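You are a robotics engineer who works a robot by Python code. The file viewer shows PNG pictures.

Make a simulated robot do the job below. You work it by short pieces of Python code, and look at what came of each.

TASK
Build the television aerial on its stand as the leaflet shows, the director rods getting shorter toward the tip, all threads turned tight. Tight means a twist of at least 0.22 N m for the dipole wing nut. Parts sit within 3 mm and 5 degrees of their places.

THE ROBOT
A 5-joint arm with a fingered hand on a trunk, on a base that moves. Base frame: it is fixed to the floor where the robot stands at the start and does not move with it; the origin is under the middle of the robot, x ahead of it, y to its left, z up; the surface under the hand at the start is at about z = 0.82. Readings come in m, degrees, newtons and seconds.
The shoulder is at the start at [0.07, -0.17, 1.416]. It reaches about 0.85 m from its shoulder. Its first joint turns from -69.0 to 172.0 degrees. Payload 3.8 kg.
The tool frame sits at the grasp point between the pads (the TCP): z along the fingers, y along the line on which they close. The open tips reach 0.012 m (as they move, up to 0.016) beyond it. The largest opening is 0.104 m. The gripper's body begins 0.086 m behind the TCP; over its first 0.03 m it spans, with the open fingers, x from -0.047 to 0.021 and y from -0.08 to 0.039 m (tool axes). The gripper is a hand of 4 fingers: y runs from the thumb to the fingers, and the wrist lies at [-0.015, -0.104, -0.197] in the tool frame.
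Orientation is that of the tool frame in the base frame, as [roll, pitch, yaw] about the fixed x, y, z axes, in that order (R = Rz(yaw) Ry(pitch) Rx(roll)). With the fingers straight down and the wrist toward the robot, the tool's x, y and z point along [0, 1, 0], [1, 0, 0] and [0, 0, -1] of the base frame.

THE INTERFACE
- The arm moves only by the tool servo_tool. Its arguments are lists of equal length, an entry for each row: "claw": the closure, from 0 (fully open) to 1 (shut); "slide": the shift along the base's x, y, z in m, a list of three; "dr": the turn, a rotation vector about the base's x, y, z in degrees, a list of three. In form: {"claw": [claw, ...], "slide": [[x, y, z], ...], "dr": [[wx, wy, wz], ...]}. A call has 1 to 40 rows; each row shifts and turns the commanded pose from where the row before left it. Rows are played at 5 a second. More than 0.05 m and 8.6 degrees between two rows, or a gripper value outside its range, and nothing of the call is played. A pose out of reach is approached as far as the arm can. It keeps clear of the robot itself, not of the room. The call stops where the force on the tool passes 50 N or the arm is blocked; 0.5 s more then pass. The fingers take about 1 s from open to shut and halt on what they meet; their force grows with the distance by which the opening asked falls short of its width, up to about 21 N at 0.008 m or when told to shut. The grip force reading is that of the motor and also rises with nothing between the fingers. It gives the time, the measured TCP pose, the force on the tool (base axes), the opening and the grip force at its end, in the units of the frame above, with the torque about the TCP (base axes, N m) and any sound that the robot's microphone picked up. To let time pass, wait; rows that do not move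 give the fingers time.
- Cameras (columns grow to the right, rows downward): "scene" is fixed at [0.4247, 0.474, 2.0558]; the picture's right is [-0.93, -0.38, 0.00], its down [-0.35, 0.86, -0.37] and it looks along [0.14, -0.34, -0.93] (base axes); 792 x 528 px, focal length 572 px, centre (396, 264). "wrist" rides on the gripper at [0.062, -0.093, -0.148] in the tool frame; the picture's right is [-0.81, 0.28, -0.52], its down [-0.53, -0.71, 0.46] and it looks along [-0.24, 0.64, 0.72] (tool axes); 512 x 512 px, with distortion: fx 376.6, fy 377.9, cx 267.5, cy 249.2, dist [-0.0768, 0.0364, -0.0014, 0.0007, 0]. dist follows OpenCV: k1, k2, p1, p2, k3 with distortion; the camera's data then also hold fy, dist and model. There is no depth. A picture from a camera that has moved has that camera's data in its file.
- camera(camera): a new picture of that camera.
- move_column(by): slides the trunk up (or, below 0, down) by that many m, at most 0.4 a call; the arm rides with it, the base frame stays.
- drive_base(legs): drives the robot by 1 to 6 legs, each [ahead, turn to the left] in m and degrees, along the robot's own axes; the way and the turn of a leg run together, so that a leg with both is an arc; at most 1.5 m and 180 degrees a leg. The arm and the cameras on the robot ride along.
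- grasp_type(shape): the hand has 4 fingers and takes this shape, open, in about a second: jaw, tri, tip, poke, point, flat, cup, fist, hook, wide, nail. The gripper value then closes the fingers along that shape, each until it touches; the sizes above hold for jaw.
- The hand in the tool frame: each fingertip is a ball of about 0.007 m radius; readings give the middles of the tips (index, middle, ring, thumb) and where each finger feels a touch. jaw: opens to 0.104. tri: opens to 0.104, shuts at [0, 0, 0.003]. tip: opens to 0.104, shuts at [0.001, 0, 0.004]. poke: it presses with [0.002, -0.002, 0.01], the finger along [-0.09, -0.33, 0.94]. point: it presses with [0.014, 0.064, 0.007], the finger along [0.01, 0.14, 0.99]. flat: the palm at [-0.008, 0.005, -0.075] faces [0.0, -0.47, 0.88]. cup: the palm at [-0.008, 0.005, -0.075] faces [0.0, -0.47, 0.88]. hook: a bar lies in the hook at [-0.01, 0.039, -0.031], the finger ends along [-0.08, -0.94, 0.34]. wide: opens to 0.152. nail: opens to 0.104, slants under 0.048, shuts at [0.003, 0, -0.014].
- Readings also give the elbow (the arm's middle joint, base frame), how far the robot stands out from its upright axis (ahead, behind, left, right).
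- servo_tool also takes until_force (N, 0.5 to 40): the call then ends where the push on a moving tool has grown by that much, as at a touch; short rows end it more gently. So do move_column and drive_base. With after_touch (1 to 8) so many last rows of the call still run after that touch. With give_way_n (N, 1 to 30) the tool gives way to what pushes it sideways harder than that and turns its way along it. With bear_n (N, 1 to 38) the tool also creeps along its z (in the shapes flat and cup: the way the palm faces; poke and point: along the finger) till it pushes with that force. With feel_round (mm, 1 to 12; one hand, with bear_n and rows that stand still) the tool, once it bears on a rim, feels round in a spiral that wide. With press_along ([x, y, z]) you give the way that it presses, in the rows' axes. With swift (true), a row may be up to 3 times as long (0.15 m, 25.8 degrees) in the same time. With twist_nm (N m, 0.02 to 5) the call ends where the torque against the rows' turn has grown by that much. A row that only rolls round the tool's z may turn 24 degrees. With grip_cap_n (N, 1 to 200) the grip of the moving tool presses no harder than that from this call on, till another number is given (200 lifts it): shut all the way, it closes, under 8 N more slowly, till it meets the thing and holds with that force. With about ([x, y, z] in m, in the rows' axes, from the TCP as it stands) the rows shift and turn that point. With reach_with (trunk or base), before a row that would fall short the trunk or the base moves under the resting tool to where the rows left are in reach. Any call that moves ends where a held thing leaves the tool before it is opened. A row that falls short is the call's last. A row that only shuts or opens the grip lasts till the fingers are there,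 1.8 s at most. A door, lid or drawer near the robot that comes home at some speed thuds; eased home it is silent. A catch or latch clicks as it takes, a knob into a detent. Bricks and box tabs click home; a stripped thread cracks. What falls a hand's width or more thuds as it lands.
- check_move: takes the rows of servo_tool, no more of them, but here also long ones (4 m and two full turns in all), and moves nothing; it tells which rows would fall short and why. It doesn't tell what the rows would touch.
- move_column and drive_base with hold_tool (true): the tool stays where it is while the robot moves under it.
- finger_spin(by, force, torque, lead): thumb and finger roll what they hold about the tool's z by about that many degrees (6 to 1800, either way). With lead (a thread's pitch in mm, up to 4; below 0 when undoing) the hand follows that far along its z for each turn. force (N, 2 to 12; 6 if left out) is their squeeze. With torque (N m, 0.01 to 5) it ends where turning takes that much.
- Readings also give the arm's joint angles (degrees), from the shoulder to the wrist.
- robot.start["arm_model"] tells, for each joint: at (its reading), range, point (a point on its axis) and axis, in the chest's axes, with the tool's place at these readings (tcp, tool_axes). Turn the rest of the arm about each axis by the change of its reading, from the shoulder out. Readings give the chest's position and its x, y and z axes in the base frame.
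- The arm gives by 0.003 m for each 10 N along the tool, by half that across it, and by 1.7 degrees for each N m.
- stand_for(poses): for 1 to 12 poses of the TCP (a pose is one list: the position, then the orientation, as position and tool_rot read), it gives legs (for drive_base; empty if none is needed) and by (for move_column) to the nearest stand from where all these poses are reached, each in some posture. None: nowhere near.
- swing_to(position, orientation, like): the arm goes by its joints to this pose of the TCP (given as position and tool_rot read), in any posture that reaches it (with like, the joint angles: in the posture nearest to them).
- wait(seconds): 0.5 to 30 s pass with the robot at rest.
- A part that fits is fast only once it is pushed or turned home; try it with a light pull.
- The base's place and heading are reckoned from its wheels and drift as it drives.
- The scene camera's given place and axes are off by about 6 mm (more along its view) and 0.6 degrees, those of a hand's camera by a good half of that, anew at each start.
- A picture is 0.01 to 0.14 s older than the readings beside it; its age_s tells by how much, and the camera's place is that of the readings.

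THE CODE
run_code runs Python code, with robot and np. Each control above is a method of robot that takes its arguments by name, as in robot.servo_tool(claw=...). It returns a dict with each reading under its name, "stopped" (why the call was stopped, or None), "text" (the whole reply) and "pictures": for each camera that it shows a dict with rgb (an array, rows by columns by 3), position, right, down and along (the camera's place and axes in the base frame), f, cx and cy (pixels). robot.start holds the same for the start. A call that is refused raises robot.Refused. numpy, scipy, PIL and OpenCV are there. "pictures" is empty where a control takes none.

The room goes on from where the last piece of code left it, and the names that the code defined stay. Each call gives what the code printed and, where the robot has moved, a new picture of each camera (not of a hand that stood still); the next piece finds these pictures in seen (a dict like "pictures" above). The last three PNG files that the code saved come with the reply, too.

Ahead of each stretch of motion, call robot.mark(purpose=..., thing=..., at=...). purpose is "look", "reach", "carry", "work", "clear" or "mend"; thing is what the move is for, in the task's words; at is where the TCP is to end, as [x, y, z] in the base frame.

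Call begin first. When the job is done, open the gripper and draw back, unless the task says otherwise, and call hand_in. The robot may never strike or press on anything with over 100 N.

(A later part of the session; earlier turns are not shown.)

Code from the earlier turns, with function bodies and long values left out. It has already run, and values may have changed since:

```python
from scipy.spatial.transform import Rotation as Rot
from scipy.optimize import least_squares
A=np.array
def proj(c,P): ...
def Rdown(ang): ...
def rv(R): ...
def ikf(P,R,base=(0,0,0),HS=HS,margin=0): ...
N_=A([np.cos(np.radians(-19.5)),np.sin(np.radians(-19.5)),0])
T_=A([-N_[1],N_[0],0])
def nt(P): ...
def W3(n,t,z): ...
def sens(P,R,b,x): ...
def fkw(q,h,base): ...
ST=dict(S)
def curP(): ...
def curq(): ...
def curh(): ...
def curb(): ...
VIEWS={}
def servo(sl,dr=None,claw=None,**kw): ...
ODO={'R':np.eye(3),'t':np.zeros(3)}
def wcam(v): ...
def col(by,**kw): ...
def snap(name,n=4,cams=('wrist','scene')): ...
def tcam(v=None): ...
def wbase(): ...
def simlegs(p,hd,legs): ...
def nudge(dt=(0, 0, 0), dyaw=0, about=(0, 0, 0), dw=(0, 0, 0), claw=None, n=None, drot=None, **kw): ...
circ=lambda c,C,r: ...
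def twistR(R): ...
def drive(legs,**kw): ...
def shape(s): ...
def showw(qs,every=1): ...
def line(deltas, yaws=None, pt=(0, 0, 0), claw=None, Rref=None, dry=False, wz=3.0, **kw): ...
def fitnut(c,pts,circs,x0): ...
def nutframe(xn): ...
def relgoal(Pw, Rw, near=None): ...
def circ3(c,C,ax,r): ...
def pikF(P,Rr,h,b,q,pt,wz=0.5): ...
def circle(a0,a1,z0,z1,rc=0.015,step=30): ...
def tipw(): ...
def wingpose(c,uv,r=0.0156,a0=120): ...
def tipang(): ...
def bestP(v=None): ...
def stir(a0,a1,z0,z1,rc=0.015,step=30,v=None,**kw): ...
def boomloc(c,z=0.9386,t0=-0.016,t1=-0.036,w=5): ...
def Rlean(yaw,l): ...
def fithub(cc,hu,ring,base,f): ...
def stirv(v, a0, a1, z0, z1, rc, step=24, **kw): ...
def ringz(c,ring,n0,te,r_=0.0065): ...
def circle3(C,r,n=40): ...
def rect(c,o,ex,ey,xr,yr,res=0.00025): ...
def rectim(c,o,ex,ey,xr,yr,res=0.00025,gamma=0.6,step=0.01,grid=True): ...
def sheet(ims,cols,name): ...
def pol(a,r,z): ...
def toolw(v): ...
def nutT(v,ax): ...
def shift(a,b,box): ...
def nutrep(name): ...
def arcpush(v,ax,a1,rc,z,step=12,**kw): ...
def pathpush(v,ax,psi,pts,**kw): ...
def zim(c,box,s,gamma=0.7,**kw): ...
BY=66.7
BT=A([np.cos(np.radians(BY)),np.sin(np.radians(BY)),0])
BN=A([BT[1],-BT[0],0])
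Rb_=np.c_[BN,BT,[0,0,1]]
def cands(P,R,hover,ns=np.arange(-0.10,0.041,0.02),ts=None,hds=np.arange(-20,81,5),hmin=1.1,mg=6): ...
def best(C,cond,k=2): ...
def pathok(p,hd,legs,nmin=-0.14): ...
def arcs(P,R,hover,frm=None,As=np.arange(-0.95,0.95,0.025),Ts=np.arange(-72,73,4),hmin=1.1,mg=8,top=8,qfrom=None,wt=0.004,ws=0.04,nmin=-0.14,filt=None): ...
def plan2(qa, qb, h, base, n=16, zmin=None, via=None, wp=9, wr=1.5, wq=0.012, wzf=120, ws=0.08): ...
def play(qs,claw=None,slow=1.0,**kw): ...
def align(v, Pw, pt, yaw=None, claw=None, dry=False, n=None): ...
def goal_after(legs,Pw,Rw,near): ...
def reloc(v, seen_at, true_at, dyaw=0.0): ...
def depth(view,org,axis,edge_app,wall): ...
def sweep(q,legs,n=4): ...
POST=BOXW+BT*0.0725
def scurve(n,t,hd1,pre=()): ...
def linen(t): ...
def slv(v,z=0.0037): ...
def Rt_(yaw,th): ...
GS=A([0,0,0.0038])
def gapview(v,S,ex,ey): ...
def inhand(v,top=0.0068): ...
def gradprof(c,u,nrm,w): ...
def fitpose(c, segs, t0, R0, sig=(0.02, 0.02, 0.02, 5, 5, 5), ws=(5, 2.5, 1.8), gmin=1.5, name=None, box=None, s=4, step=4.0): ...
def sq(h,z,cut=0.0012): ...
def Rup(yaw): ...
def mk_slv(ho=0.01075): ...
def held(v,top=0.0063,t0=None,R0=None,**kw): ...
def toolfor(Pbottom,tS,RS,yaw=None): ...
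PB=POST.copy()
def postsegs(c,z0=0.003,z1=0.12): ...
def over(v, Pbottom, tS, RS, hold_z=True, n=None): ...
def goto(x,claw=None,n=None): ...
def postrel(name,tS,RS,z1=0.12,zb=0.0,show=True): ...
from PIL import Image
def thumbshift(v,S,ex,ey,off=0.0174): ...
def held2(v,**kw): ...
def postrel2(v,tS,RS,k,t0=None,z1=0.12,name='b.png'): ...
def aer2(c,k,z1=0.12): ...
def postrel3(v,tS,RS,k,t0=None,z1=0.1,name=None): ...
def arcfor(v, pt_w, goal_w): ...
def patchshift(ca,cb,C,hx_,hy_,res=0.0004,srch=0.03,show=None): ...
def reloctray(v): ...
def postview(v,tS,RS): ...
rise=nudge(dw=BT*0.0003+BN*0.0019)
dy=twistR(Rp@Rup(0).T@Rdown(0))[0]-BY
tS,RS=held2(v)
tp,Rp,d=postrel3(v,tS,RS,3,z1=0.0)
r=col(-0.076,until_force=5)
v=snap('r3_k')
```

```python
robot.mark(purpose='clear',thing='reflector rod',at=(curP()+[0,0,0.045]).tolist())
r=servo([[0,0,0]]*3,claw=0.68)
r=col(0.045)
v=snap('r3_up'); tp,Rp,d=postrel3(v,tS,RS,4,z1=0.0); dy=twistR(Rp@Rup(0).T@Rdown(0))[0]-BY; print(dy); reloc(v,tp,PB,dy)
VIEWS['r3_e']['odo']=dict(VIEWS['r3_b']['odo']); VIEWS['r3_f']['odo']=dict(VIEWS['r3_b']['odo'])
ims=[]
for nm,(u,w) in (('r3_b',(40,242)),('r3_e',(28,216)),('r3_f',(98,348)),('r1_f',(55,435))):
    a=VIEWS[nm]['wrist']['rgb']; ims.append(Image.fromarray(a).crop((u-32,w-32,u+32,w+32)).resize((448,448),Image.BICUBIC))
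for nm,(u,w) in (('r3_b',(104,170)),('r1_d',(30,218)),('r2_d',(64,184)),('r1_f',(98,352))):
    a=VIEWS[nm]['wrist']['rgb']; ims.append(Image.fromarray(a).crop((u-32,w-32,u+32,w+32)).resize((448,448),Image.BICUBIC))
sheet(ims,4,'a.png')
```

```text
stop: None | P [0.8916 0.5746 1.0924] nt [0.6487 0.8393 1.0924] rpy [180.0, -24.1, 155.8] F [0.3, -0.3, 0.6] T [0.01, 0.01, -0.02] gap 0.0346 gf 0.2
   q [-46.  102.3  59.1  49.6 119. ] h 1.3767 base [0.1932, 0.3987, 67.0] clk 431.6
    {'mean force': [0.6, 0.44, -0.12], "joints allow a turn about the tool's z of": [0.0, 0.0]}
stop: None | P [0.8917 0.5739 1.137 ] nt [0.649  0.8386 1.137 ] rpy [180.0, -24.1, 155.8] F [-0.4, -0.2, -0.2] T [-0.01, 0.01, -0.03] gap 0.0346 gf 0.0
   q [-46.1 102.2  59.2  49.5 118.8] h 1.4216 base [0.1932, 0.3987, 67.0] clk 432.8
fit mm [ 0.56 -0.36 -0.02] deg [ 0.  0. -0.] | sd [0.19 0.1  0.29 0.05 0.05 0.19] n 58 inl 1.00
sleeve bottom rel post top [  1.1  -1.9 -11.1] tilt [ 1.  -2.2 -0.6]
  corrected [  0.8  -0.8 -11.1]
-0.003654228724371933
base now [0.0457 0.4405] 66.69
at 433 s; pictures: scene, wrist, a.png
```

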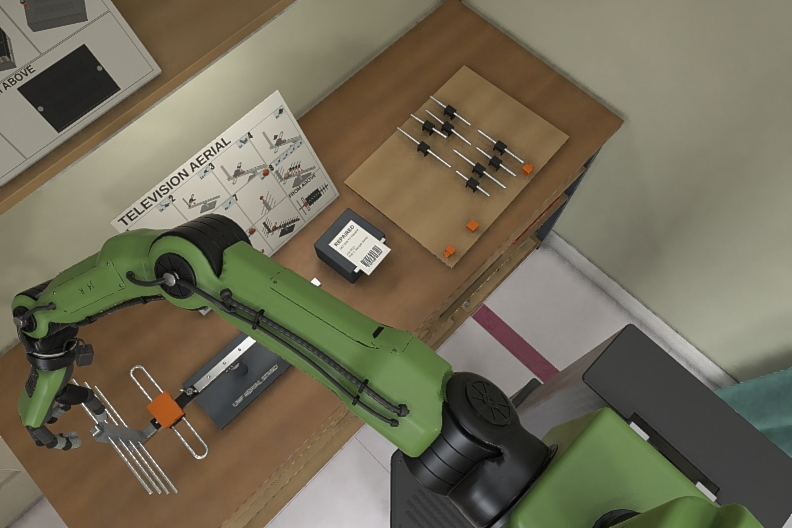

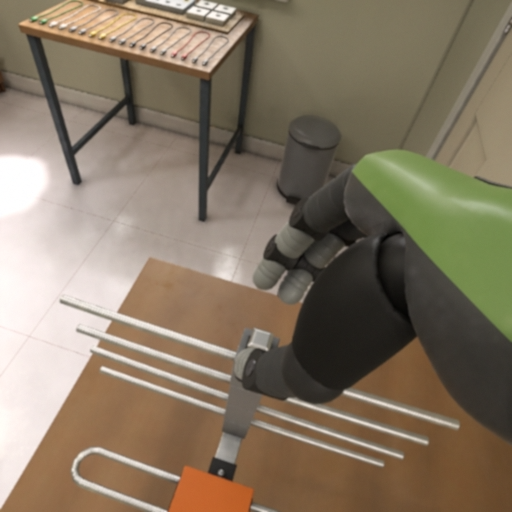

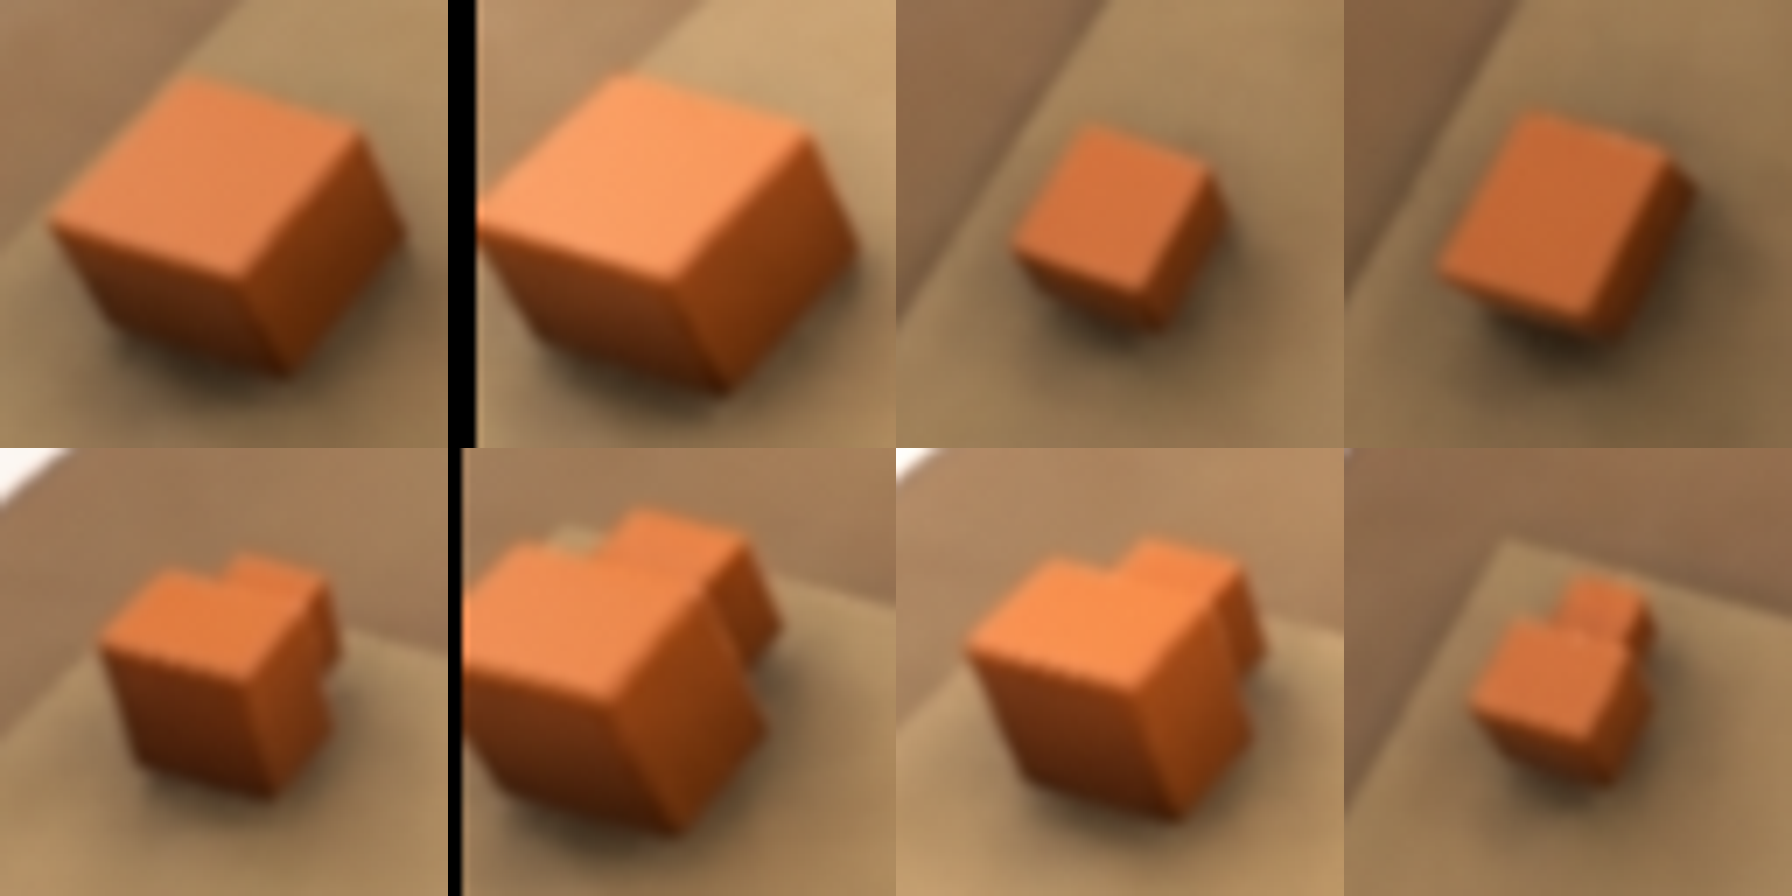

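```python
def px(o,p,off=(0,0)): return (o[0]+(p[0]-off[0])/7-0.5,o[1]+(p[1]-off[1])/7-0.5)
TRAY=0.8295
obs=[('r3_b',[px((8,210),p) for p in [(50,222),(190,72),(360,130),(240,280),(108,322),(288,378),(408,235)]]),
     ('r3_e',[px((-4,184),p,(448,0)) for p in [(470,228),(622,68),(808,130),(672,284),(536,335),(730,396),(862,245)]])]
sg=[(-1,-1,1),(-1,1,1),(1,1,1),(1,-1,1),(-1,-1,0),(1,-1,0),(1,1,0)]
for nm,U in obs:
    c=wcam(VIEWS[nm])
    def f(x):
        P=[W3(x[0],x[1],TRAY)+Rup(x[2])@A([a*x[3]/2,b*x[4]/2,z*x[5]]) for a,b,z in sg]; return (proj(c,A(P))-A(U)).ravel()
    s=least_squares(f,[0.48,0.037,70.5,0.022,0.022,0.016],x_scale=[.01,.01,10,.01,.01,.01]); print(nm,s.x.round(4),np.abs(s.fun).max().round(2))
obs=[('r3_b',[px((72,138),p,(0,448)) for p in [(100,640),(172,568),(307,608),(245,681),(137,760),(275,800),(332,728),(243,551),(325,578),(342,655)]]),
     ('r2_d',[px((32,152),p,(896,448)) for p in [(967,648),(1052,557),(1212,603),(1135,693),(1024,773),(1183,823),(1254,740),(1147,537),(1238,563),(1268,652)]])]
for nm,U in obs:
    c=wcam(VIEWS[nm])
    def f(x):
        L=[[a*x[3]/2,b*x[4]/2,z*x[5]] for a,b,z in sg]+[[-x[6]/2,x[4]/2+x[7],x[5]/2+x[6]/2],[x[6]/2,x[4]/2+x[7],x[5]/2+x[6]/2],[x[6]/2,x[4]/2+x[7],x[5]/2-x[6]/2]]
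        P=[W3(x[0],x[1],TRAY)+Rup(x[2])@A(l) for l in L]; return (proj(c,A(P))-A(U)).ravel()
    s=least_squares(f,[0.48,0.119,70.5,0.02,0.02,0.02,0.012,0.012],x_scale=[.01,.01,10,.01,.01,.01,.01,.01]); print(nm,s.x.round(4),np.abs(s.fun).max().round(2))
```

```text
r3_b [ 0.4805  0.034  71.4015  0.0209  0.0209  0.0157] 0.77
r3_e [ 0.4812  0.035  72.3624  0.0209  0.0212  0.0153] 1.2
r3_b [ 0.479   0.1174 71.3374  0.0187  0.0146  0.0183  0.0118  0.0096] 0.64
r2_d [ 0.4807  0.1164 71.8277  0.0192  0.0143  0.0182  0.0118  0.0099] 0.71
at 433 s; pictures: none, as the robot has not moved
```

```python
CAP=W3(0.481,0.035,TRAY)
HS2=np.arange(1.0,1.62,0.003)
for th in (0,5,10):
    print('lean',th)
    for n_,tb,hd in ((0.005,-0.095,66.7),(-0.03,-0.095,63),(-0.06,-0.095,60),(-0.09,-0.09,56)):
        pb=W3(n_,tb,0); Rw=Rt_(71,th); Pw=CAP+[0,0,0.009]-Rw@GS
        print('  pick',n_,tb,hd,[np.round(x,2).tolist() for x in ikf(Pw,Rw,(pb[0],pb[1],hd),HS=HS2,margin=2)])
    for tb in (0.38,0.40,0.42,0.44,0.46):
        pb=W3(linen(tb),tb,0); Rw=Rt_(BY,th); Pw=POST+[0,0,0.02]-Rw@GS
        print('  place',tb,[np.round(x,2).tolist() for x in ikf(Pw,Rw,(pb[0],pb[1],66.7),HS=HS2,margin=2)])
```

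```text
lean 0
  pick 0.005 -0.095 66.7 [[-54.95, 54.13, 84.81, 8.4, 50.67, 1.43]]
  pick -0.03 -0.095 63 [[-55.77, 62.62, 84.96, 10.46, 56.12, 1.4]]
  pick -0.06 -0.095 60 [[-55.99, 69.51, 83.95, 13.11, 60.56, 1.37]]
  pick -0.09 -0.09 56 [[-56.02, 77.11, 82.9, 16.31, 64.88, 1.34]]
  place 0.38 [[-53.01, 113.61, 69.23, 20.79, 113.62, 1.44]]
  place 0.4 [[-53.01, 110.27, 71.65, 18.37, 110.28, 1.47]]
  place 0.42 [[-53.01, 106.91, 73.61, 16.41, 106.92, 1.49]]
  place 0.44 [[-53.01, 103.52, 75.15, 14.86, 103.53, 1.5]]
  place 0.46 [[-53.01, 100.12, 76.32, 13.69, 100.13, 1.52]]
lean 5
  pick 0.005 -0.095 66.7 [[-57.34, 58.06, 84.24, 13.53, 57.4, 1.41]]
  pick -0.03 -0.095 63 [[-57.57, 65.94, 83.3, 16.34, 62.22, 1.38]]
  pick -0.06 -0.095 60 [[-57.42, 72.39, 81.65, 19.45, 66.19, 1.36]]
  pick -0.09 -0.09 56 [[-57.11, 79.58, 80.08, 23.04, 70.11, 1.33]]
  place 0.38 [[-51.19, 113.13, 65.26, 29.1, 116.21, 1.42]]
  place 0.4 [[-51.46, 109.79, 67.8, 26.46, 112.87, 1.45]]
  place 0.42 [[-51.72, 106.49, 69.8, 24.38, 109.56, 1.47]]
  place 0.44 [[-51.96, 103.22, 71.36, 22.76, 106.28, 1.49]]
  place 0.46 [[-52.2, 99.97, 72.53, 21.54, 103.02, 1.51]]
lean 10
  pick 0.005 -0.095 66.7 [[-59.03, 61.19, 82.78, 19.32, 63.24, 1.4]]
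  pick -0.03 -0.095 63 [[-58.85, 68.61, 81.12, 22.63, 67.6, 1.37]]
  pick -0.06 -0.095 60 [[-58.41, 74.71, 79.0, 26.09, 71.25, 1.35]]
  pick -0.09 -0.09 56 [[-57.82, 81.6, 77.05, 30.0, 74.89, 1.32]]
  place 0.38 [[-49.17, 112.99, 60.89, 37.79, 119.3, 1.4]]
  place 0.4 [[-49.73, 109.57, 63.7, 34.78, 115.83, 1.42]]
  place 0.42 [[-50.24, 106.27, 65.83, 32.49, 112.5, 1.45]]
  place 0.44 [[-50.72, 103.05, 67.45, 30.75, 109.25, 1.47]]
  place 0.46 [[-51.18, 99.92, 68.65, 29.46, 106.08, 1.49]]
at 433 s; pictures: none, as the robot has not moved
```

```python
Rw=Rdown(71); Pg=CAP+[0,0,0.009]-Rw@GS
for lg in ([-0.53,0],[-0.53,-4],[-0.53,-8],[-0.53,-12],[-0.53,-16]):
    p1,h1=simlegs(*wbase(),[lg]); x=goal_after([lg],Pg,Rw,[-55,60,85,10,55]); print(lg,nt(p1)[:2].round(3),round(h1,1),x.round(3),A(sens(Pg,Rw,(p1[0],p1[1],h1),x)).round(1))
print(curh())
```

```text
[-0.53, 0] [ 0.01  -0.088] 66.7 [-55.052  52.821  84.699   8.571  49.341   1.43 ] [0.4 2.2]
[-0.53, -4] [-0.008 -0.087] 62.7 [-56.186  59.99   87.908   7.873  53.219   1.404] [0.4 2.1]
[-0.53, -8] [-0.026 -0.084] 58.7 [-56.772  67.126  90.058   7.964  57.046   1.38 ] [0.4 2.1]
[-0.53, -12] [-0.045 -0.081] 54.7 [-56.912  74.188  91.394   8.74   60.806   1.356] [0.4 2. ]
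[-0.53, -16] [-0.062 -0.077] 50.7 [-56.661  81.151  92.081  10.141  64.491   1.332] [0.5 1.9]
1.4216
at 433 s; pictures: none, as the robot has not moved
```

```python
robot.mark(purpose='reach',thing='post cap',at=Pg.tolist())
r=drive([[-0.53,-5]])
v=snap('cap_a'); reloctray(v)
x=goal_after([],Pg+N_*0.003,Rw,[-55,60,85,10,55]); print(x)
qs=plan2(curq(),x[:5],curh(),curb(),zmin=0.95)
print([nt(fkw(q,curh(),(*wbase()[0][:2],wbase()[1]))[0]).round(3).tolist() for q in qs[::2]])
```

```text
stop: None | P [0.6709 0.0206 1.1375] nt [0.6255 0.2434 1.1375] rpy [179.9, -24.1, 150.9] F [0.5, 0.8, 0.2] T [-0.03, -0.01, -0.02] gap 0.0346 gf 0.0
   q [-46.  102.2  59.2  49.5 118.9] h 1.4219 base [-0.0453, -0.0907, 61.7] clk 436.1
   base by wheels [-0.0122 -0.098 ] hd 61.7 | by command [-0.0126 -0.0861] hd 61.7
  patch [0.63 0.27] shift [-4.4  1.2] score 0.94
  patch [0.646 0.763] shift [3.1 1. ] score 0.98
base now [-0.0026 -0.097 ] 62.56
[-56.0905  61.2622  89.7789   6.0167  54.3923   1.3985]
[[0.627, 0.253, 1.138], [0.611, 0.227, 1.092], [0.594, 0.201, 1.051], [0.576, 0.174, 1.014], [0.559, 0.146, 0.982], [0.541, 0.122, 0.956], [0.523, 0.095, 0.928], [0.504, 0.064, 0.897], [0.484, 0.035, 0.866]]
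at 436 s; pictures: scene, wrist
```

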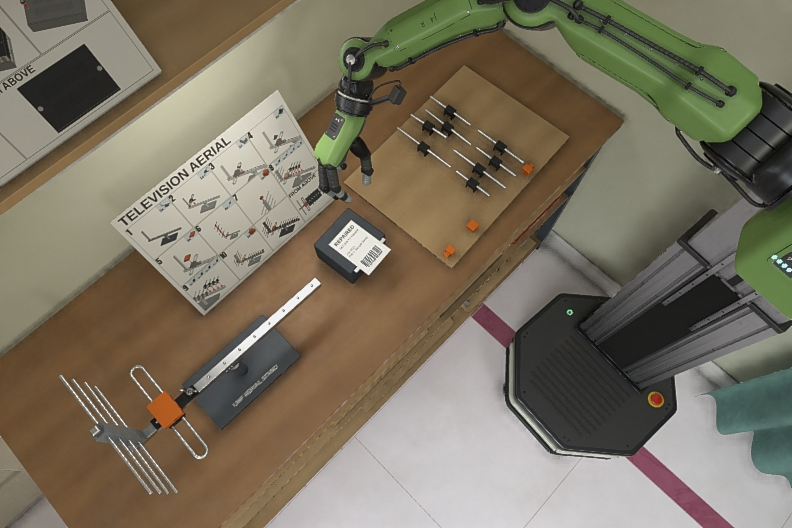

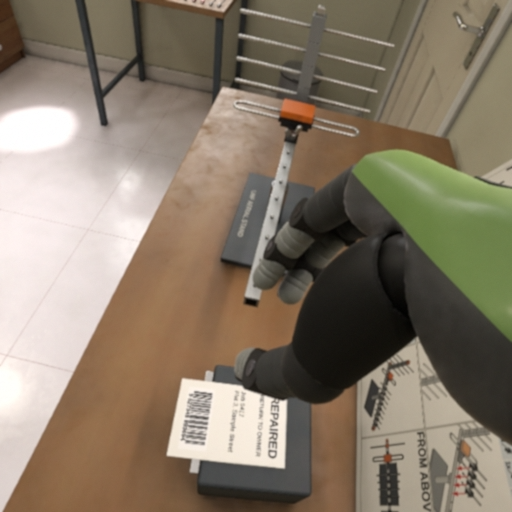

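```python
r=play(qs,claw=0.66)
v=snap('cap_b'); c=wcam(v); gapview(v,CAP+[0,0,0.0155],N_,T_)
```

```text
stop: None | P [ 0.4613 -0.1352  0.8659] nt [0.48   0.0265 0.8659] rpy [180.0, -0.1, 160.5] F [-0.2, 0.3, 0.3] T [-0.04, -0.01, 0.01] gap 0.0352 gf 0.0
   q [-56.1  61.4  89.6   6.1  54.4] h 1.4224 base [-0.0452, -0.0907, 61.8] clk 439.4
    {"joints allow a turn about the tool's z of": [0.0, 0.0]}
tips rel sleeve top [[-0.0039, 0.0219, 0.0162], [0.0128, 0.0207, 0.0183], [0.006, -0.0278, 0.0182]]
at 439 s; pictures: scene, wrist, a.png
```

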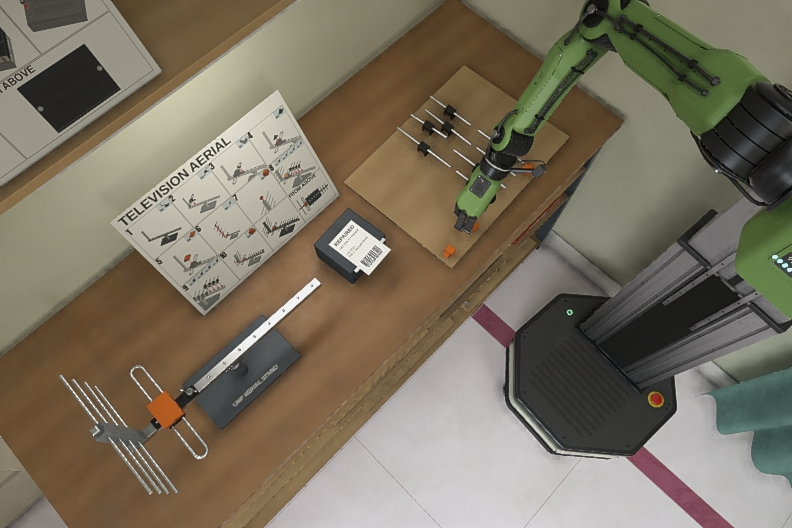

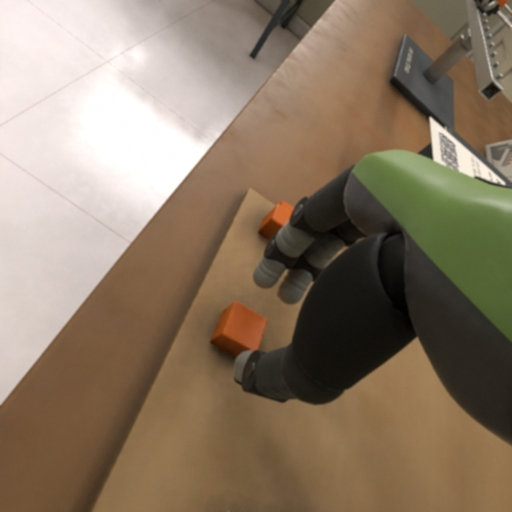

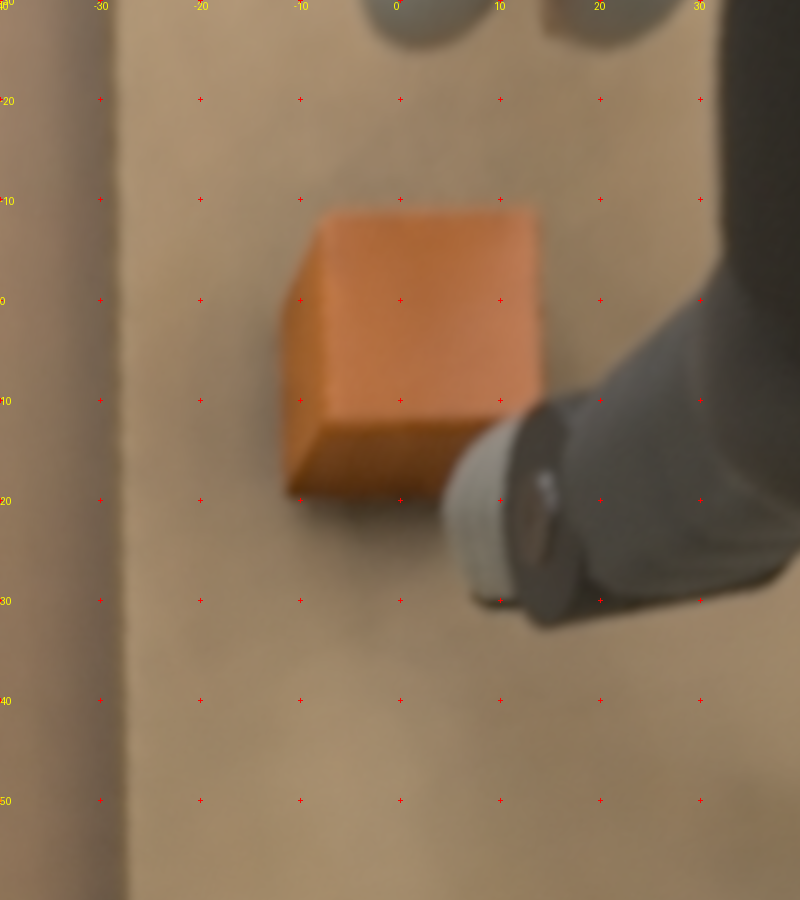

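```python
def boxsegs(a,b,h,faces=('-x','-y')):
    S_=[((-a+.001,b,0),(a-.001,b,0)),((-a,-b+.001,0),(-a,b-.001,0)),((a,-b+.001,0),(a,b-.001,0)),((-a+.001,-b,0),(a-.001,-b,0))]
    if '-x' in faces: S_+=[((-a,-b+.001,-h),(-a,b-.001,-h)),((-a,b,-.001),(-a,b,-h+.001))]
    if '-y' in faces: S_+=[((-a+.001,-b,-h),(a*0.3,-b,-h))]
    S_+=[((-a,-b,-.001),(-a,-b,-h+.001))]
    return S_
CAPM=boxsegs(0.0105,0.0105,0.0155)
t1,R1=fitpose(c,CAPM,CAP+[0,0,0.0155]+N_*0.0032-T_*0.0016,Rup(71),sig=(0.02,0.02,0.002,0.05,0.05,3),ws=(3,2,1.5),name='b.png'); print(nt(t1))
reloc(v,t1,CAP); CT=CAP+[0,0,t1[2]-TRAY]
d,D=thumbshift(v,CT,N_,T_,off=0.0245)
```

```text
fit mm [-0.58 -0.12  0.79] deg [-0.  -0.   0.7] | sd [0.22 0.37 0.66 0.05 0.05 0.4 ] n 50 inl 1.00
[0.4836 0.0333 0.8458]
base now [-0.0066 -0.0978] 62.59
tips [[-0.0065, 0.0237, 0.0154], [0.0102, 0.0224, 0.0175], [0.0034, -0.026, 0.0174]] shift [-0.0026  0.0015] yaw (np.float64(71.08549535342117), np.float64(0.1334133373883495))
at 439 s; pictures: b.png
```

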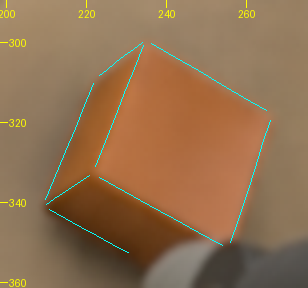

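```python
rise=nudge(dw=d*0.85); print(rise)
v=snap('cap_c'); c=wcam(v)
t1,R1=fitpose(c,CAPM,CT,Rup(71.5),sig=(0.02,0.02,0.0005,0.05,0.05,3),ws=(4,2,1.5)); reloc(v,t1,CT)
d,D=thumbshift(v,CT,N_,T_,off=0.0245)
dz=-0.0068-D[:,2].mean(); print(dz)
if np.abs(d@N_)<0.002:
    r=col(dz,until_force=3)
    v=snap('cap_d'); gapview(v,CT,N_,T_)
```

```text
stop: None | P [ 0.4598 -0.1335  0.8653] nt [0.478  0.0276 0.8653] rpy [-179.9, -0.1, 160.5] F [0.1, 0.5, -0.1] T [0.01, 0.03, 0.0] gap 0.0352 gf 0.1
   q [-56.2  61.4  90.1   5.6  54.4] h 1.4224 base [-0.0453, -0.0907, 61.8] clk 440.1
    {"joints allow a turn about the tool's z of": [0.0, 0.0]}
0.00022714958279901332
fit mm [-1.46  0.33  0.28] deg [-0.   -0.    0.16] | sd [0.15 0.23 0.41 0.05 0.05 0.41] n 50 inl 1.00
base now [-0.0051 -0.0979] 62.59
tips [[-0.0085, 0.0241, 0.0167], [0.0082, 0.0229, 0.0188], [0.0014, -0.0256, 0.0188]] shift [-0.0006  0.0011] yaw (np.float64(71.12495124801485), np.float64(0.14414566740512869))
-0.024888010499122492
stop: None | P [ 0.4598 -0.1327  0.8409] nt [0.4777 0.0284 0.8409] rpy [180.0, 0.0, 160.4] F [-1.0, 0.7, 0.2] T [0.01, -0.03, -0.02] gap 0.0352 gf 0.1
   q [-56.   61.1  90.2   5.5  54.2] h 1.3969 base [-0.0453, -0.0907, 61.8] clk 442.3
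tips rel sleeve top [[-0.0082, 0.0251, -0.0095], [0.0085, 0.0239, -0.0074], [0.0016, -0.0246, -0.0076]]
at 442 s; pictures: scene, wrist, a.png
```

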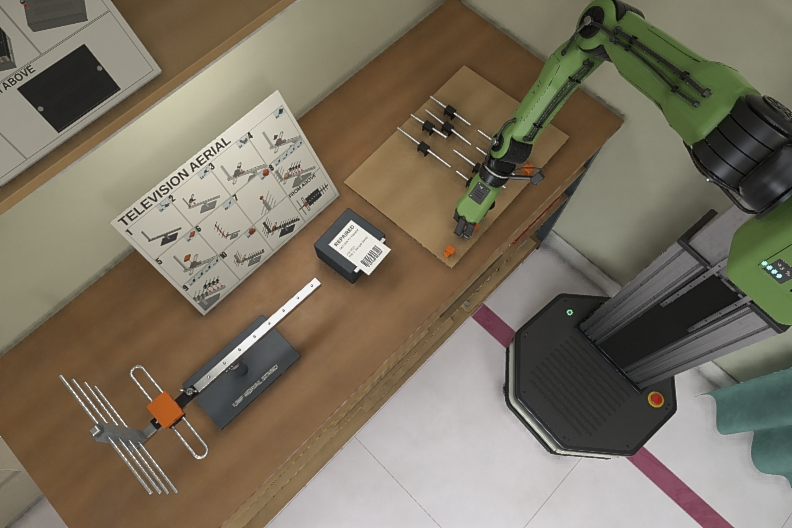

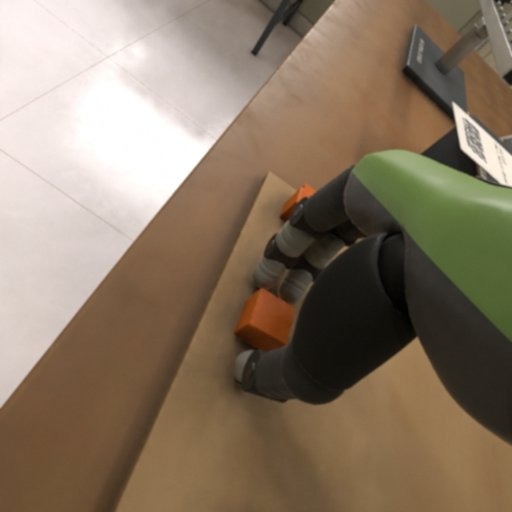

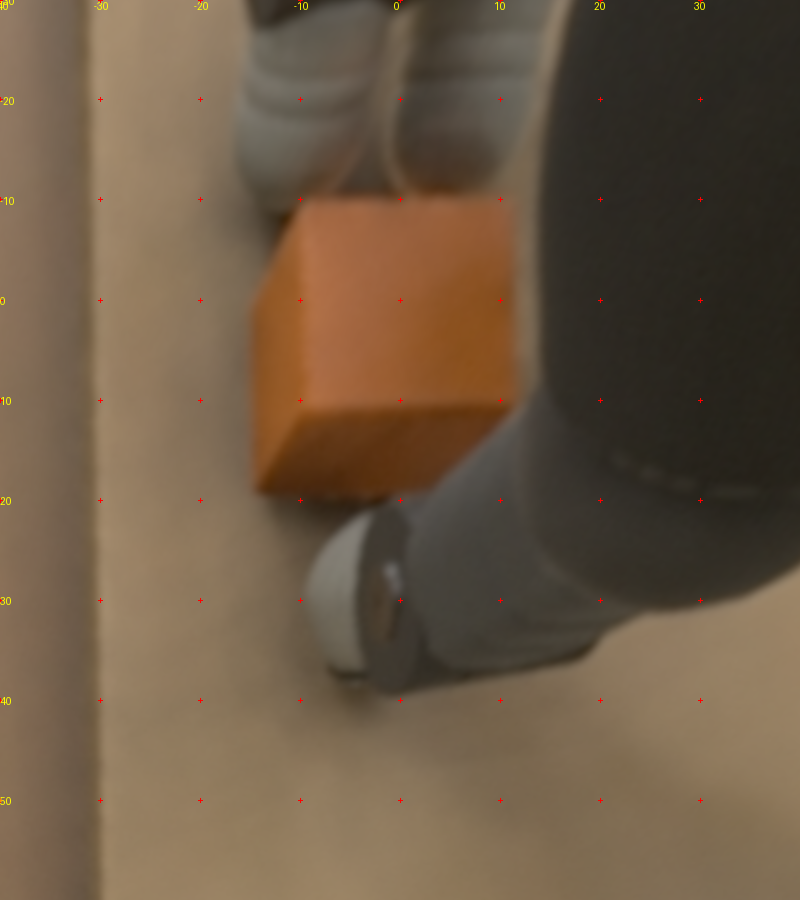

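```python
r=servo([[0,0,0]]*3,claw=[0.8,1,1],grip_cap_n=12)
print(ST['fingertips'],ST['touch'])
robot.mark(purpose='carry',thing='post cap',at=(POST+[0,0,0.001]).tolist())
r=col(1.445-curh())
v=snap('cap_e'); print(ST['fingertips'],ST['touch'])
H0=Rdown(0).T@Rup(0); print(H0)
def heldbox(v,M,t0,R0=None,zs=0.001,name=None):
    t,R=fitpose(tcam(v),M,t0,H0 if R0 is None else R0,sig=(0.02,0.02,zs,5,5,5),ws=(4,2,1.5),name=name)
    print('   in hand: top',(H0.T@t*1000).round(1),'tilt',np.degrees(rv(H0.T@R)).round(1)); return t,R
CAPH=[((-0.0095,0.0105,0),(0.0095,0.0105,0)),((-0.0105,-0.0095,0),(-0.0105,0.0095,0)),((0.0105,-0.003,0),(0.0105,0.0095,0)),((-0.0095,-0.0105,0),(0.003,-0.0105,0)),((-0.0105,-0.0095,-0.0155),(-0.0105,0.0095,-0.0155)),((-0.0105,0.0105,-0.001),(-0.0105,0.0105,-0.0145)),((-0.0105,-0.0105,-0.001),(-0.0105,-0.0105,-0.0145)),((-0.0095,-0.0105,-0.0155),(-0.006,-0.0105,-0.0155))]
tC,RC=heldbox(v,CAPH,A([0,0,-0.004]),name='b.png')
```

```text
stop: None | P [ 0.4597 -0.1326  0.8411] nt [0.4776 0.0285 0.8411] rpy [179.9, 0.0, 160.4] F [-0.2, 0.3, 0.4] T [0.01, 0.02, -0.04] gap 0.0195 gf 11.9
   q [-56.   61.1  90.2   5.5  54.2] h 1.3971 base [-0.0452, -0.0907, 61.8] clk 444.4
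    {'mean force': [0.13, 0.01, -0.05], 'touch': [[0.0089, 0.0102, 0.0036], [-0.0098, 0.0103, 0.004], None, [0.0001, -0.0112, 0.0035]], "joints allow a turn about the tool's z of": [0.0, 0.0]}
[[0.0089, 0.0152, 0.0039], [-0.009, 0.0163, 0.0028], [-0.0253, -0.0058, -0.065], [-0.0006, -0.0167, 0.0035]] [[0.0089, 0.0102, 0.0036], [-0.0098, 0.0103, 0.004], None, [0.0001, -0.0112, 0.0035]]
stop: None | P [ 0.4603 -0.1321  0.8888] nt [0.478  0.0291 0.8888] rpy [180.0, -0.1, 160.4] F [0.0, -0.5, 0.0] T [0.01, 0.02, -0.01] gap 0.0196 gf 12.0
   q [-56.1  61.2  90.2   5.6  54.3] h 1.4444 base [-0.0453, -0.0907, 61.8] clk 445.6
    {'touch': [[0.0091, 0.0094, 0.0041], [-0.0091, 0.0113, 0.0028], None, [0.0003, -0.0108, 0.0019]]}
[[0.0089, 0.0152, 0.0039], [-0.009, 0.0163, 0.0028], [-0.0252, -0.0044, -0.0652], [-0.0001, -0.0175, 0.0025]] [[0.0091, 0.0094, 0.0041], [-0.0091, 0.0113, 0.0028], None, [0.0003, -0.0108, 0.0019]]
[[-1.  0.  0.]
 [ 0.  1.  0.]
 [ 0.  0. -1.]]
fit mm [ 0.71 -0.11  0.62] deg [-1.53  1.98  2.4 ] | sd [0.26 0.41 0.63 0.69 0.48 0.46] n 45 inl 1.00
   in hand: top [ 0.7 -0.1  4.6] tilt [-1.5  2.   2.4]
at 446 s; pictures: scene, wrist, b.png
```

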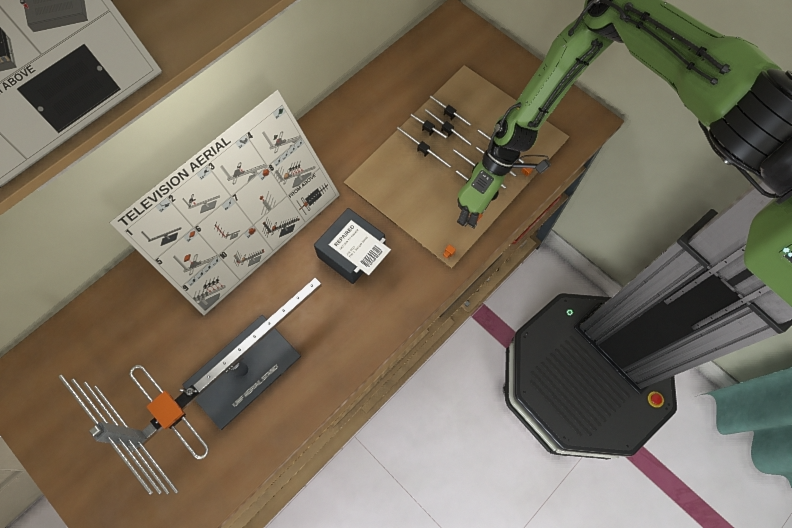

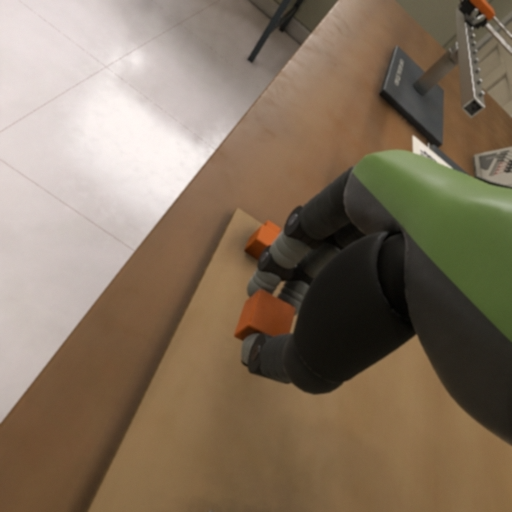

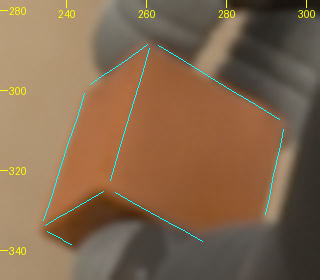

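```python
tb_,Rb0=heldbox(VIEWS['cap_d'],CAPH,A([0,0,-0.004]))
o,Rt=toolw(VIEWS['cap_d']); BIASC=Rb0.T@(Rt.T@Rup(71.6)); print(np.degrees(rv(BIASC)))
RC=RC@BIASC; print(np.degrees(rv(H0.T@RC)).round(1))
def toolforbox(Pbot,t,R,h,yaw=None):
    Rw=Rup(BY if yaw is None else yaw)@R.T; return A(Pbot)-Rw@(t+R@A([0,0,-h])),Rw
Pw,Rw=toolforbox(POST+[0,0,0.012],tC,RC,0.0155)
for lg in ([0.47,3],[0.48,3],[0.49,3],[0.50,3],[0.49,4]):
    print(lg,goal_after([lg],Pw,Rw,[-53,113,69,21,113]).round(3),nt(simlegs(*wbase(),[lg])[0]))
```

```text
fit mm [-0.24 -0.43  1.47] deg [-1.76 -0.7  -0.  ] | sd [0.25 0.4  0.61 0.6  0.43 0.38] n 46 inl 1.00
   in hand: top [-0.2 -0.4  5.5] tilt [-1.8 -0.7 -0. ]
[1.7739 0.9055 0.6392]
[0.2 2.9 3. ]
[0.47, 3] [-55.087 118.345  74.311  11.755 118.155   1.451] [0.0486 0.3696 0.    ]
[0.48, 3] [-54.96  116.705  75.793  10.332 116.511   1.461] [0.0497 0.3795 0.    ]
[0.49, 3] [-54.835 115.038  77.164   9.016 114.841   1.47 ] [0.0509 0.3895 0.    ]
[0.5, 3] [-54.712 113.344  78.43    7.8   113.143   1.479] [0.052  0.3994 0.    ]
[0.49, 4] [-55.014 113.22   75.905   9.677 113.838   1.475] [0.0466 0.3899 0.    ]
at 446 s; pictures: none, as the robot has not moved
```

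```python
RC=H0@Rot.from_euler('xyz',[0.2,2.3,2.6],degrees=True).as_matrix(); Pw,Rw=toolforbox(POST+[0,0,0.012],tC,RC,0.0155)
legs=[[0.458,4.3]]
x=goal_after(legs,Pw,Rw,[-53,113,69,21,113]); print(x,nt(simlegs(*wbase(),legs)[0]))
qs=plan2(curq(),x[:5],curh(),curb(),via=A([0,0,0.04]))
print([nt(fkw(q,curh(),(*wbase()[0][:2],wbase()[1]))[0]).round(3).tolist() for q in qs[::2]]); sweep(x,legs)
```

```text
[-55.0292 117.6789  70.4986  15.5485 118.5879   1.4422] [0.0421 0.3582 0.    ]
[[0.481, 0.036, 0.888], [0.502, 0.074, 0.916], [0.521, 0.113, 0.943], [0.542, 0.152, 0.971], [0.562, 0.19, 1.001], [0.582, 0.227, 1.034], [0.601, 0.264, 1.068], [0.62, 0.298, 1.102], [0.638, 0.333, 1.135]]
sweep [[0.638, 0.333, 1.135], [0.644, 0.458, 1.135], [0.649, 0.584, 1.135], [0.65, 0.71, 1.135], [0.65, 0.835, 1.135]]
at 446 s; pictures: none, as the robot has not moved
```

```python
r=play(qs)
r=drive(legs)
v=snap('cap_f'); t_,R_=heldbox(v,CAPH,tC,name='b.png'); print(np.degrees(rv(H0.T@R_@BIASC)).round(1))
c=wcam(v)
sheet([rectim(c,PB+[0,0,0.16],BN,-BT,(-0.05,0.05),(-0.04,0.07),0.00012,gamma=0.7)],1,'a.png')
```

```text
stop: None | P [0.709  0.0937 1.1373] nt [0.6371 0.325  1.1373] rpy [-179.9, 2.5, 149.5] F [0.4, -0.1, 0.2] T [0.0, 0.01, 0.03] gap 0.0187 gf 11.8
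   q [-54.8 117.7  70.5  15.7 118.4] h 1.4443 base [-0.0452, -0.0907, 61.8] clk 448.8
    {'touch': [[0.0079, 0.0111, 0.0043], [-0.0079, 0.0111, 0.0031], None, [0.0011, -0.0108, 0.0034]], "joints allow a turn about the tool's z of": [0.0, 0.0]}
stop: None | P [0.8965 0.5588 1.1373] nt [0.6585 0.826  1.1373] rpy [179.9, 2.5, 153.6] F [-0.9, 0.0, -0.3] T [0.01, 0.01, -0.02] gap 0.0191 gf 12.1
   q [-54.8 117.7  70.4  15.6 118.3] h 1.445 base [0.161, 0.3209, 66.2] clk 451.7
    {'touch': [[0.0087, 0.011, 0.0045], [-0.0082, 0.0114, 0.0032], None, [0.0, -0.0115, 0.0035]]}
   base by wheels [0.0413 0.3594] hd 66.7 | by command [0.0417 0.3583] hd 66.9
fit mm [-0.4  -0.94  0.97] deg [-1.72  1.39  1.78] | sd [0.24 0.38 0.59 0.7  0.45 0.41] n 45 inl 1.00
   in hand: top [ 0.3 -1.1  5.6] tilt [-1.7  1.4  1.8]
[0.  2.3 2.4]
at 452 s; pictures: scene, wrist, b.png, a.png
```

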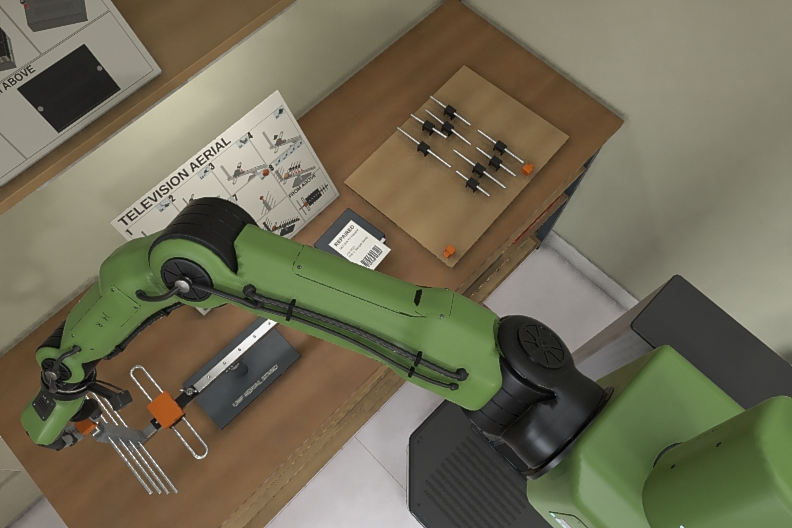

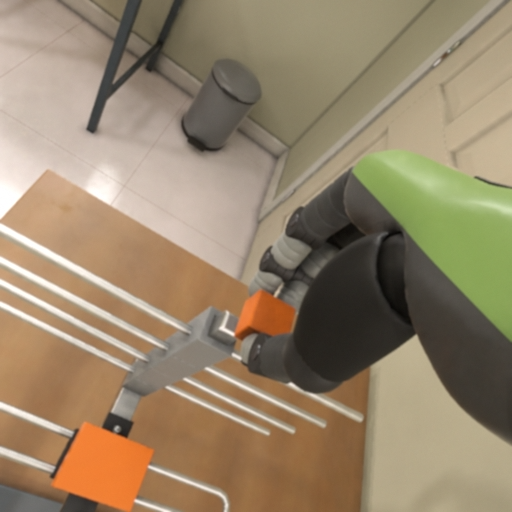

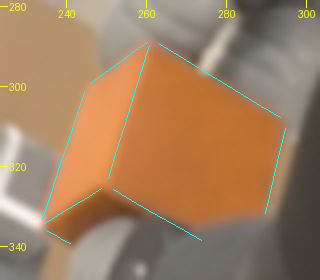

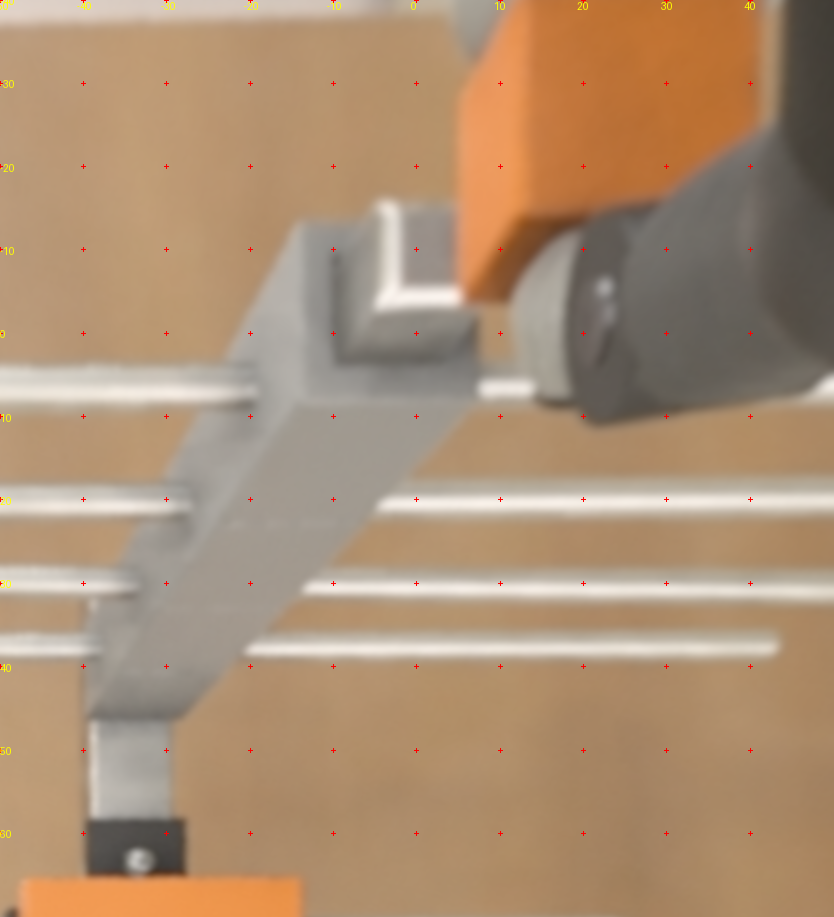

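```python
hS=0.01075
STK=[((-hS,hS,0.045),(-hS,hS,0.158)),((hS,-hS,0.004),(hS,-hS,0.15)),((-hS+.001,hS,0.16),(-0.004,hS,0.16)),((-0.008,-hS,0),(0.008,-hS,0)),
     ((0.009,-0.032,0),(0.009,-0.014,0)),((-0.009,-0.032,0),(-0.009,-0.014,0)),((-0.008,-0.0334,0.004),(0.008,-0.0334,0.004)),((-hS,-hS+.001,0.16),(-hS,hS-.001,0.16)),((-hS+.001,-hS,0.16),(hS-.004,-hS,0.16)),
     ((-0.0065,-0.005,0.16),(-0.0065,0.005,0.16)),((-0.005,-0.0065,0.16),(0.005,-0.0065,0.16))]
tp,Rp=fitpose(c,STK,PB-BN*0.003+BT*0.003,Rup(BY),sig=(0.02,0.02,0.002,0.05,0.05,1),ws=(3,2,1.5),name='b.png')
o,Rt=toolw(v); tC=(t_+A([0,0,0]))
bot=o+Rt@(tC+RC@A([0,0,-0.0155])); print(((bot-tp-[0,0,0.171])@Rb_*1000).round(1),(np.degrees(rv(Rt@RC@Rp.T))@Rb_).round(1))
sheet([rectim(c,tp+[0,0,0.1696],BN,-BT,(-0.017,0.017),(-0.017,0.017),0.00006,gamma=0.9,step=0.002),rectim(c,bot,BN,-BT,(-0.017,0.017),(-0.017,0.017),0.00006,gamma=0.9,step=0.002)],2,'a.png')
```

```text
fit mm [-0.17 -0.55  0.65] deg [-0.01  0.02 -0.1 ] | sd [0.2  0.23 0.63 0.05 0.04 0.36] n 71 inl 0.96
[ 6.1 -3.2 18.7] [ 0.2 -0.2  0.3]
at 452 s; pictures: b.png, a.png
```

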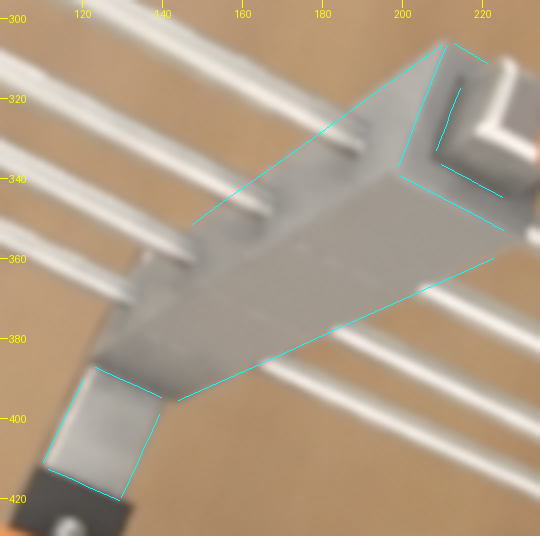

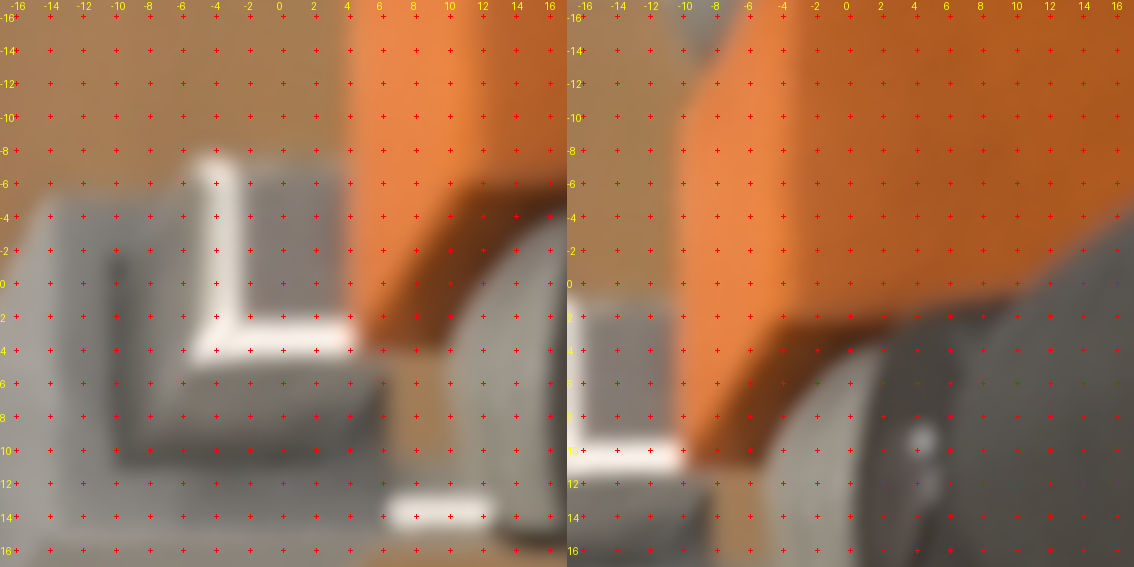

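```python
reloc(v,tp,PB,0)
tC=H0@A([0.00055,-0.0005,0.005]); ptC=tC+RC@A([0,0,-0.0155])
def caprel(v,t0=None,name='b.png'):
    c=wcam(v); tp,Rp=fitpose(c,STK,PB+[0,0,0.0006] if t0 is None else t0,Rup(BY),sig=(0.02,0.02,0.001,0.05,0.05,1),ws=(4,2,1.5),name=name)
    t_,R_=heldbox(v,CAPH,tC,zs=0.0001); R_=R_@BIASC
    o,Rt=toolw(v); bot=o+Rt@(t_+R_@A([0,0,-0.0155])); d=(bot-tp-[0,0,0.173])@Rb_; print('cap bottom rel post top',(d*1000).round(1),(np.degrees(rv(Rt@R_@Rp.T))@Rb_).round(1))
    sheet([rectim(c,tp+[0,0,0.1717],BN,-BT,(-0.017,0.017),(-0.017,0.017),0.00006,gamma=0.9,step=0.002),rectim(c,bot,BN,-BT,(-0.017,0.017),(-0.017,0.017),0.00006,gamma=0.9,step=0.002)],2,'a.png')
    return tp,d
tp,d=caprel(v,name=None)
for dz in (0,-0.004,-0.008):
    dl=ODO['R'].T@(Rb_@A([-d[0],-d[1],0])+A([0,0,dz]))
    Q=line([dl*s for s in (0.5,1)],pt=ptC,dry=True); print(dz,np.degrees(rv(fkw(Q[-1],curh(),curb())[1]@fkw(Q[0],curh(),curb())[1].T))@Rb_)
```

```text
base now [0.0447 0.3557] 66.89
fit mm [-0.03 -0.04  0.08] deg [-0.01  0.01 -0.03] | sd [0.18 0.21 0.55 0.04 0.04 0.36] n 71 inl 0.94
fit mm [-0.01 -0.18  0.02] deg [-1.49  1.42  1.92] | sd [0.08 0.12 0.1  0.67 0.45 0.4 ] n 45 inl 1.00
   in hand: top [ 0.5 -0.7  5. ] tilt [-1.5  1.4  1.9]
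cap bottom rel post top [ 6.4 -2.8 16.1] [ 0.3 -0.1  0.2]
yaw/lean [(np.float64(63.5), np.float64(2.5)), (np.float64(63.5), np.float64(2.4)), (np.float64(63.5), np.float64(2.3)), (np.float64(63.5), np.float64(2.3))] max dq 0.5
0 [0.1045 0.1885 0.0146]
yaw/lean [(np.float64(63.5), np.float64(2.5)), (np.float64(63.5), np.float64(2.8)), (np.float64(63.5), np.float64(3.1)), (np.float64(63.5), np.float64(3.1))] max dq 0.9
-0.004 [-0.3539 -0.5865 -0.0459]
yaw/lean [(np.float64(63.5), np.float64(2.5)), (np.float64(63.5), np.float64(3.2)), (np.float64(63.4), np.float64(3.9)), (np.float64(63.4), np.float64(3.9))] max dq 1.4
-0.008 [-0.8594 -1.3247 -0.1045]
at 452 s; pictures: a.png
```

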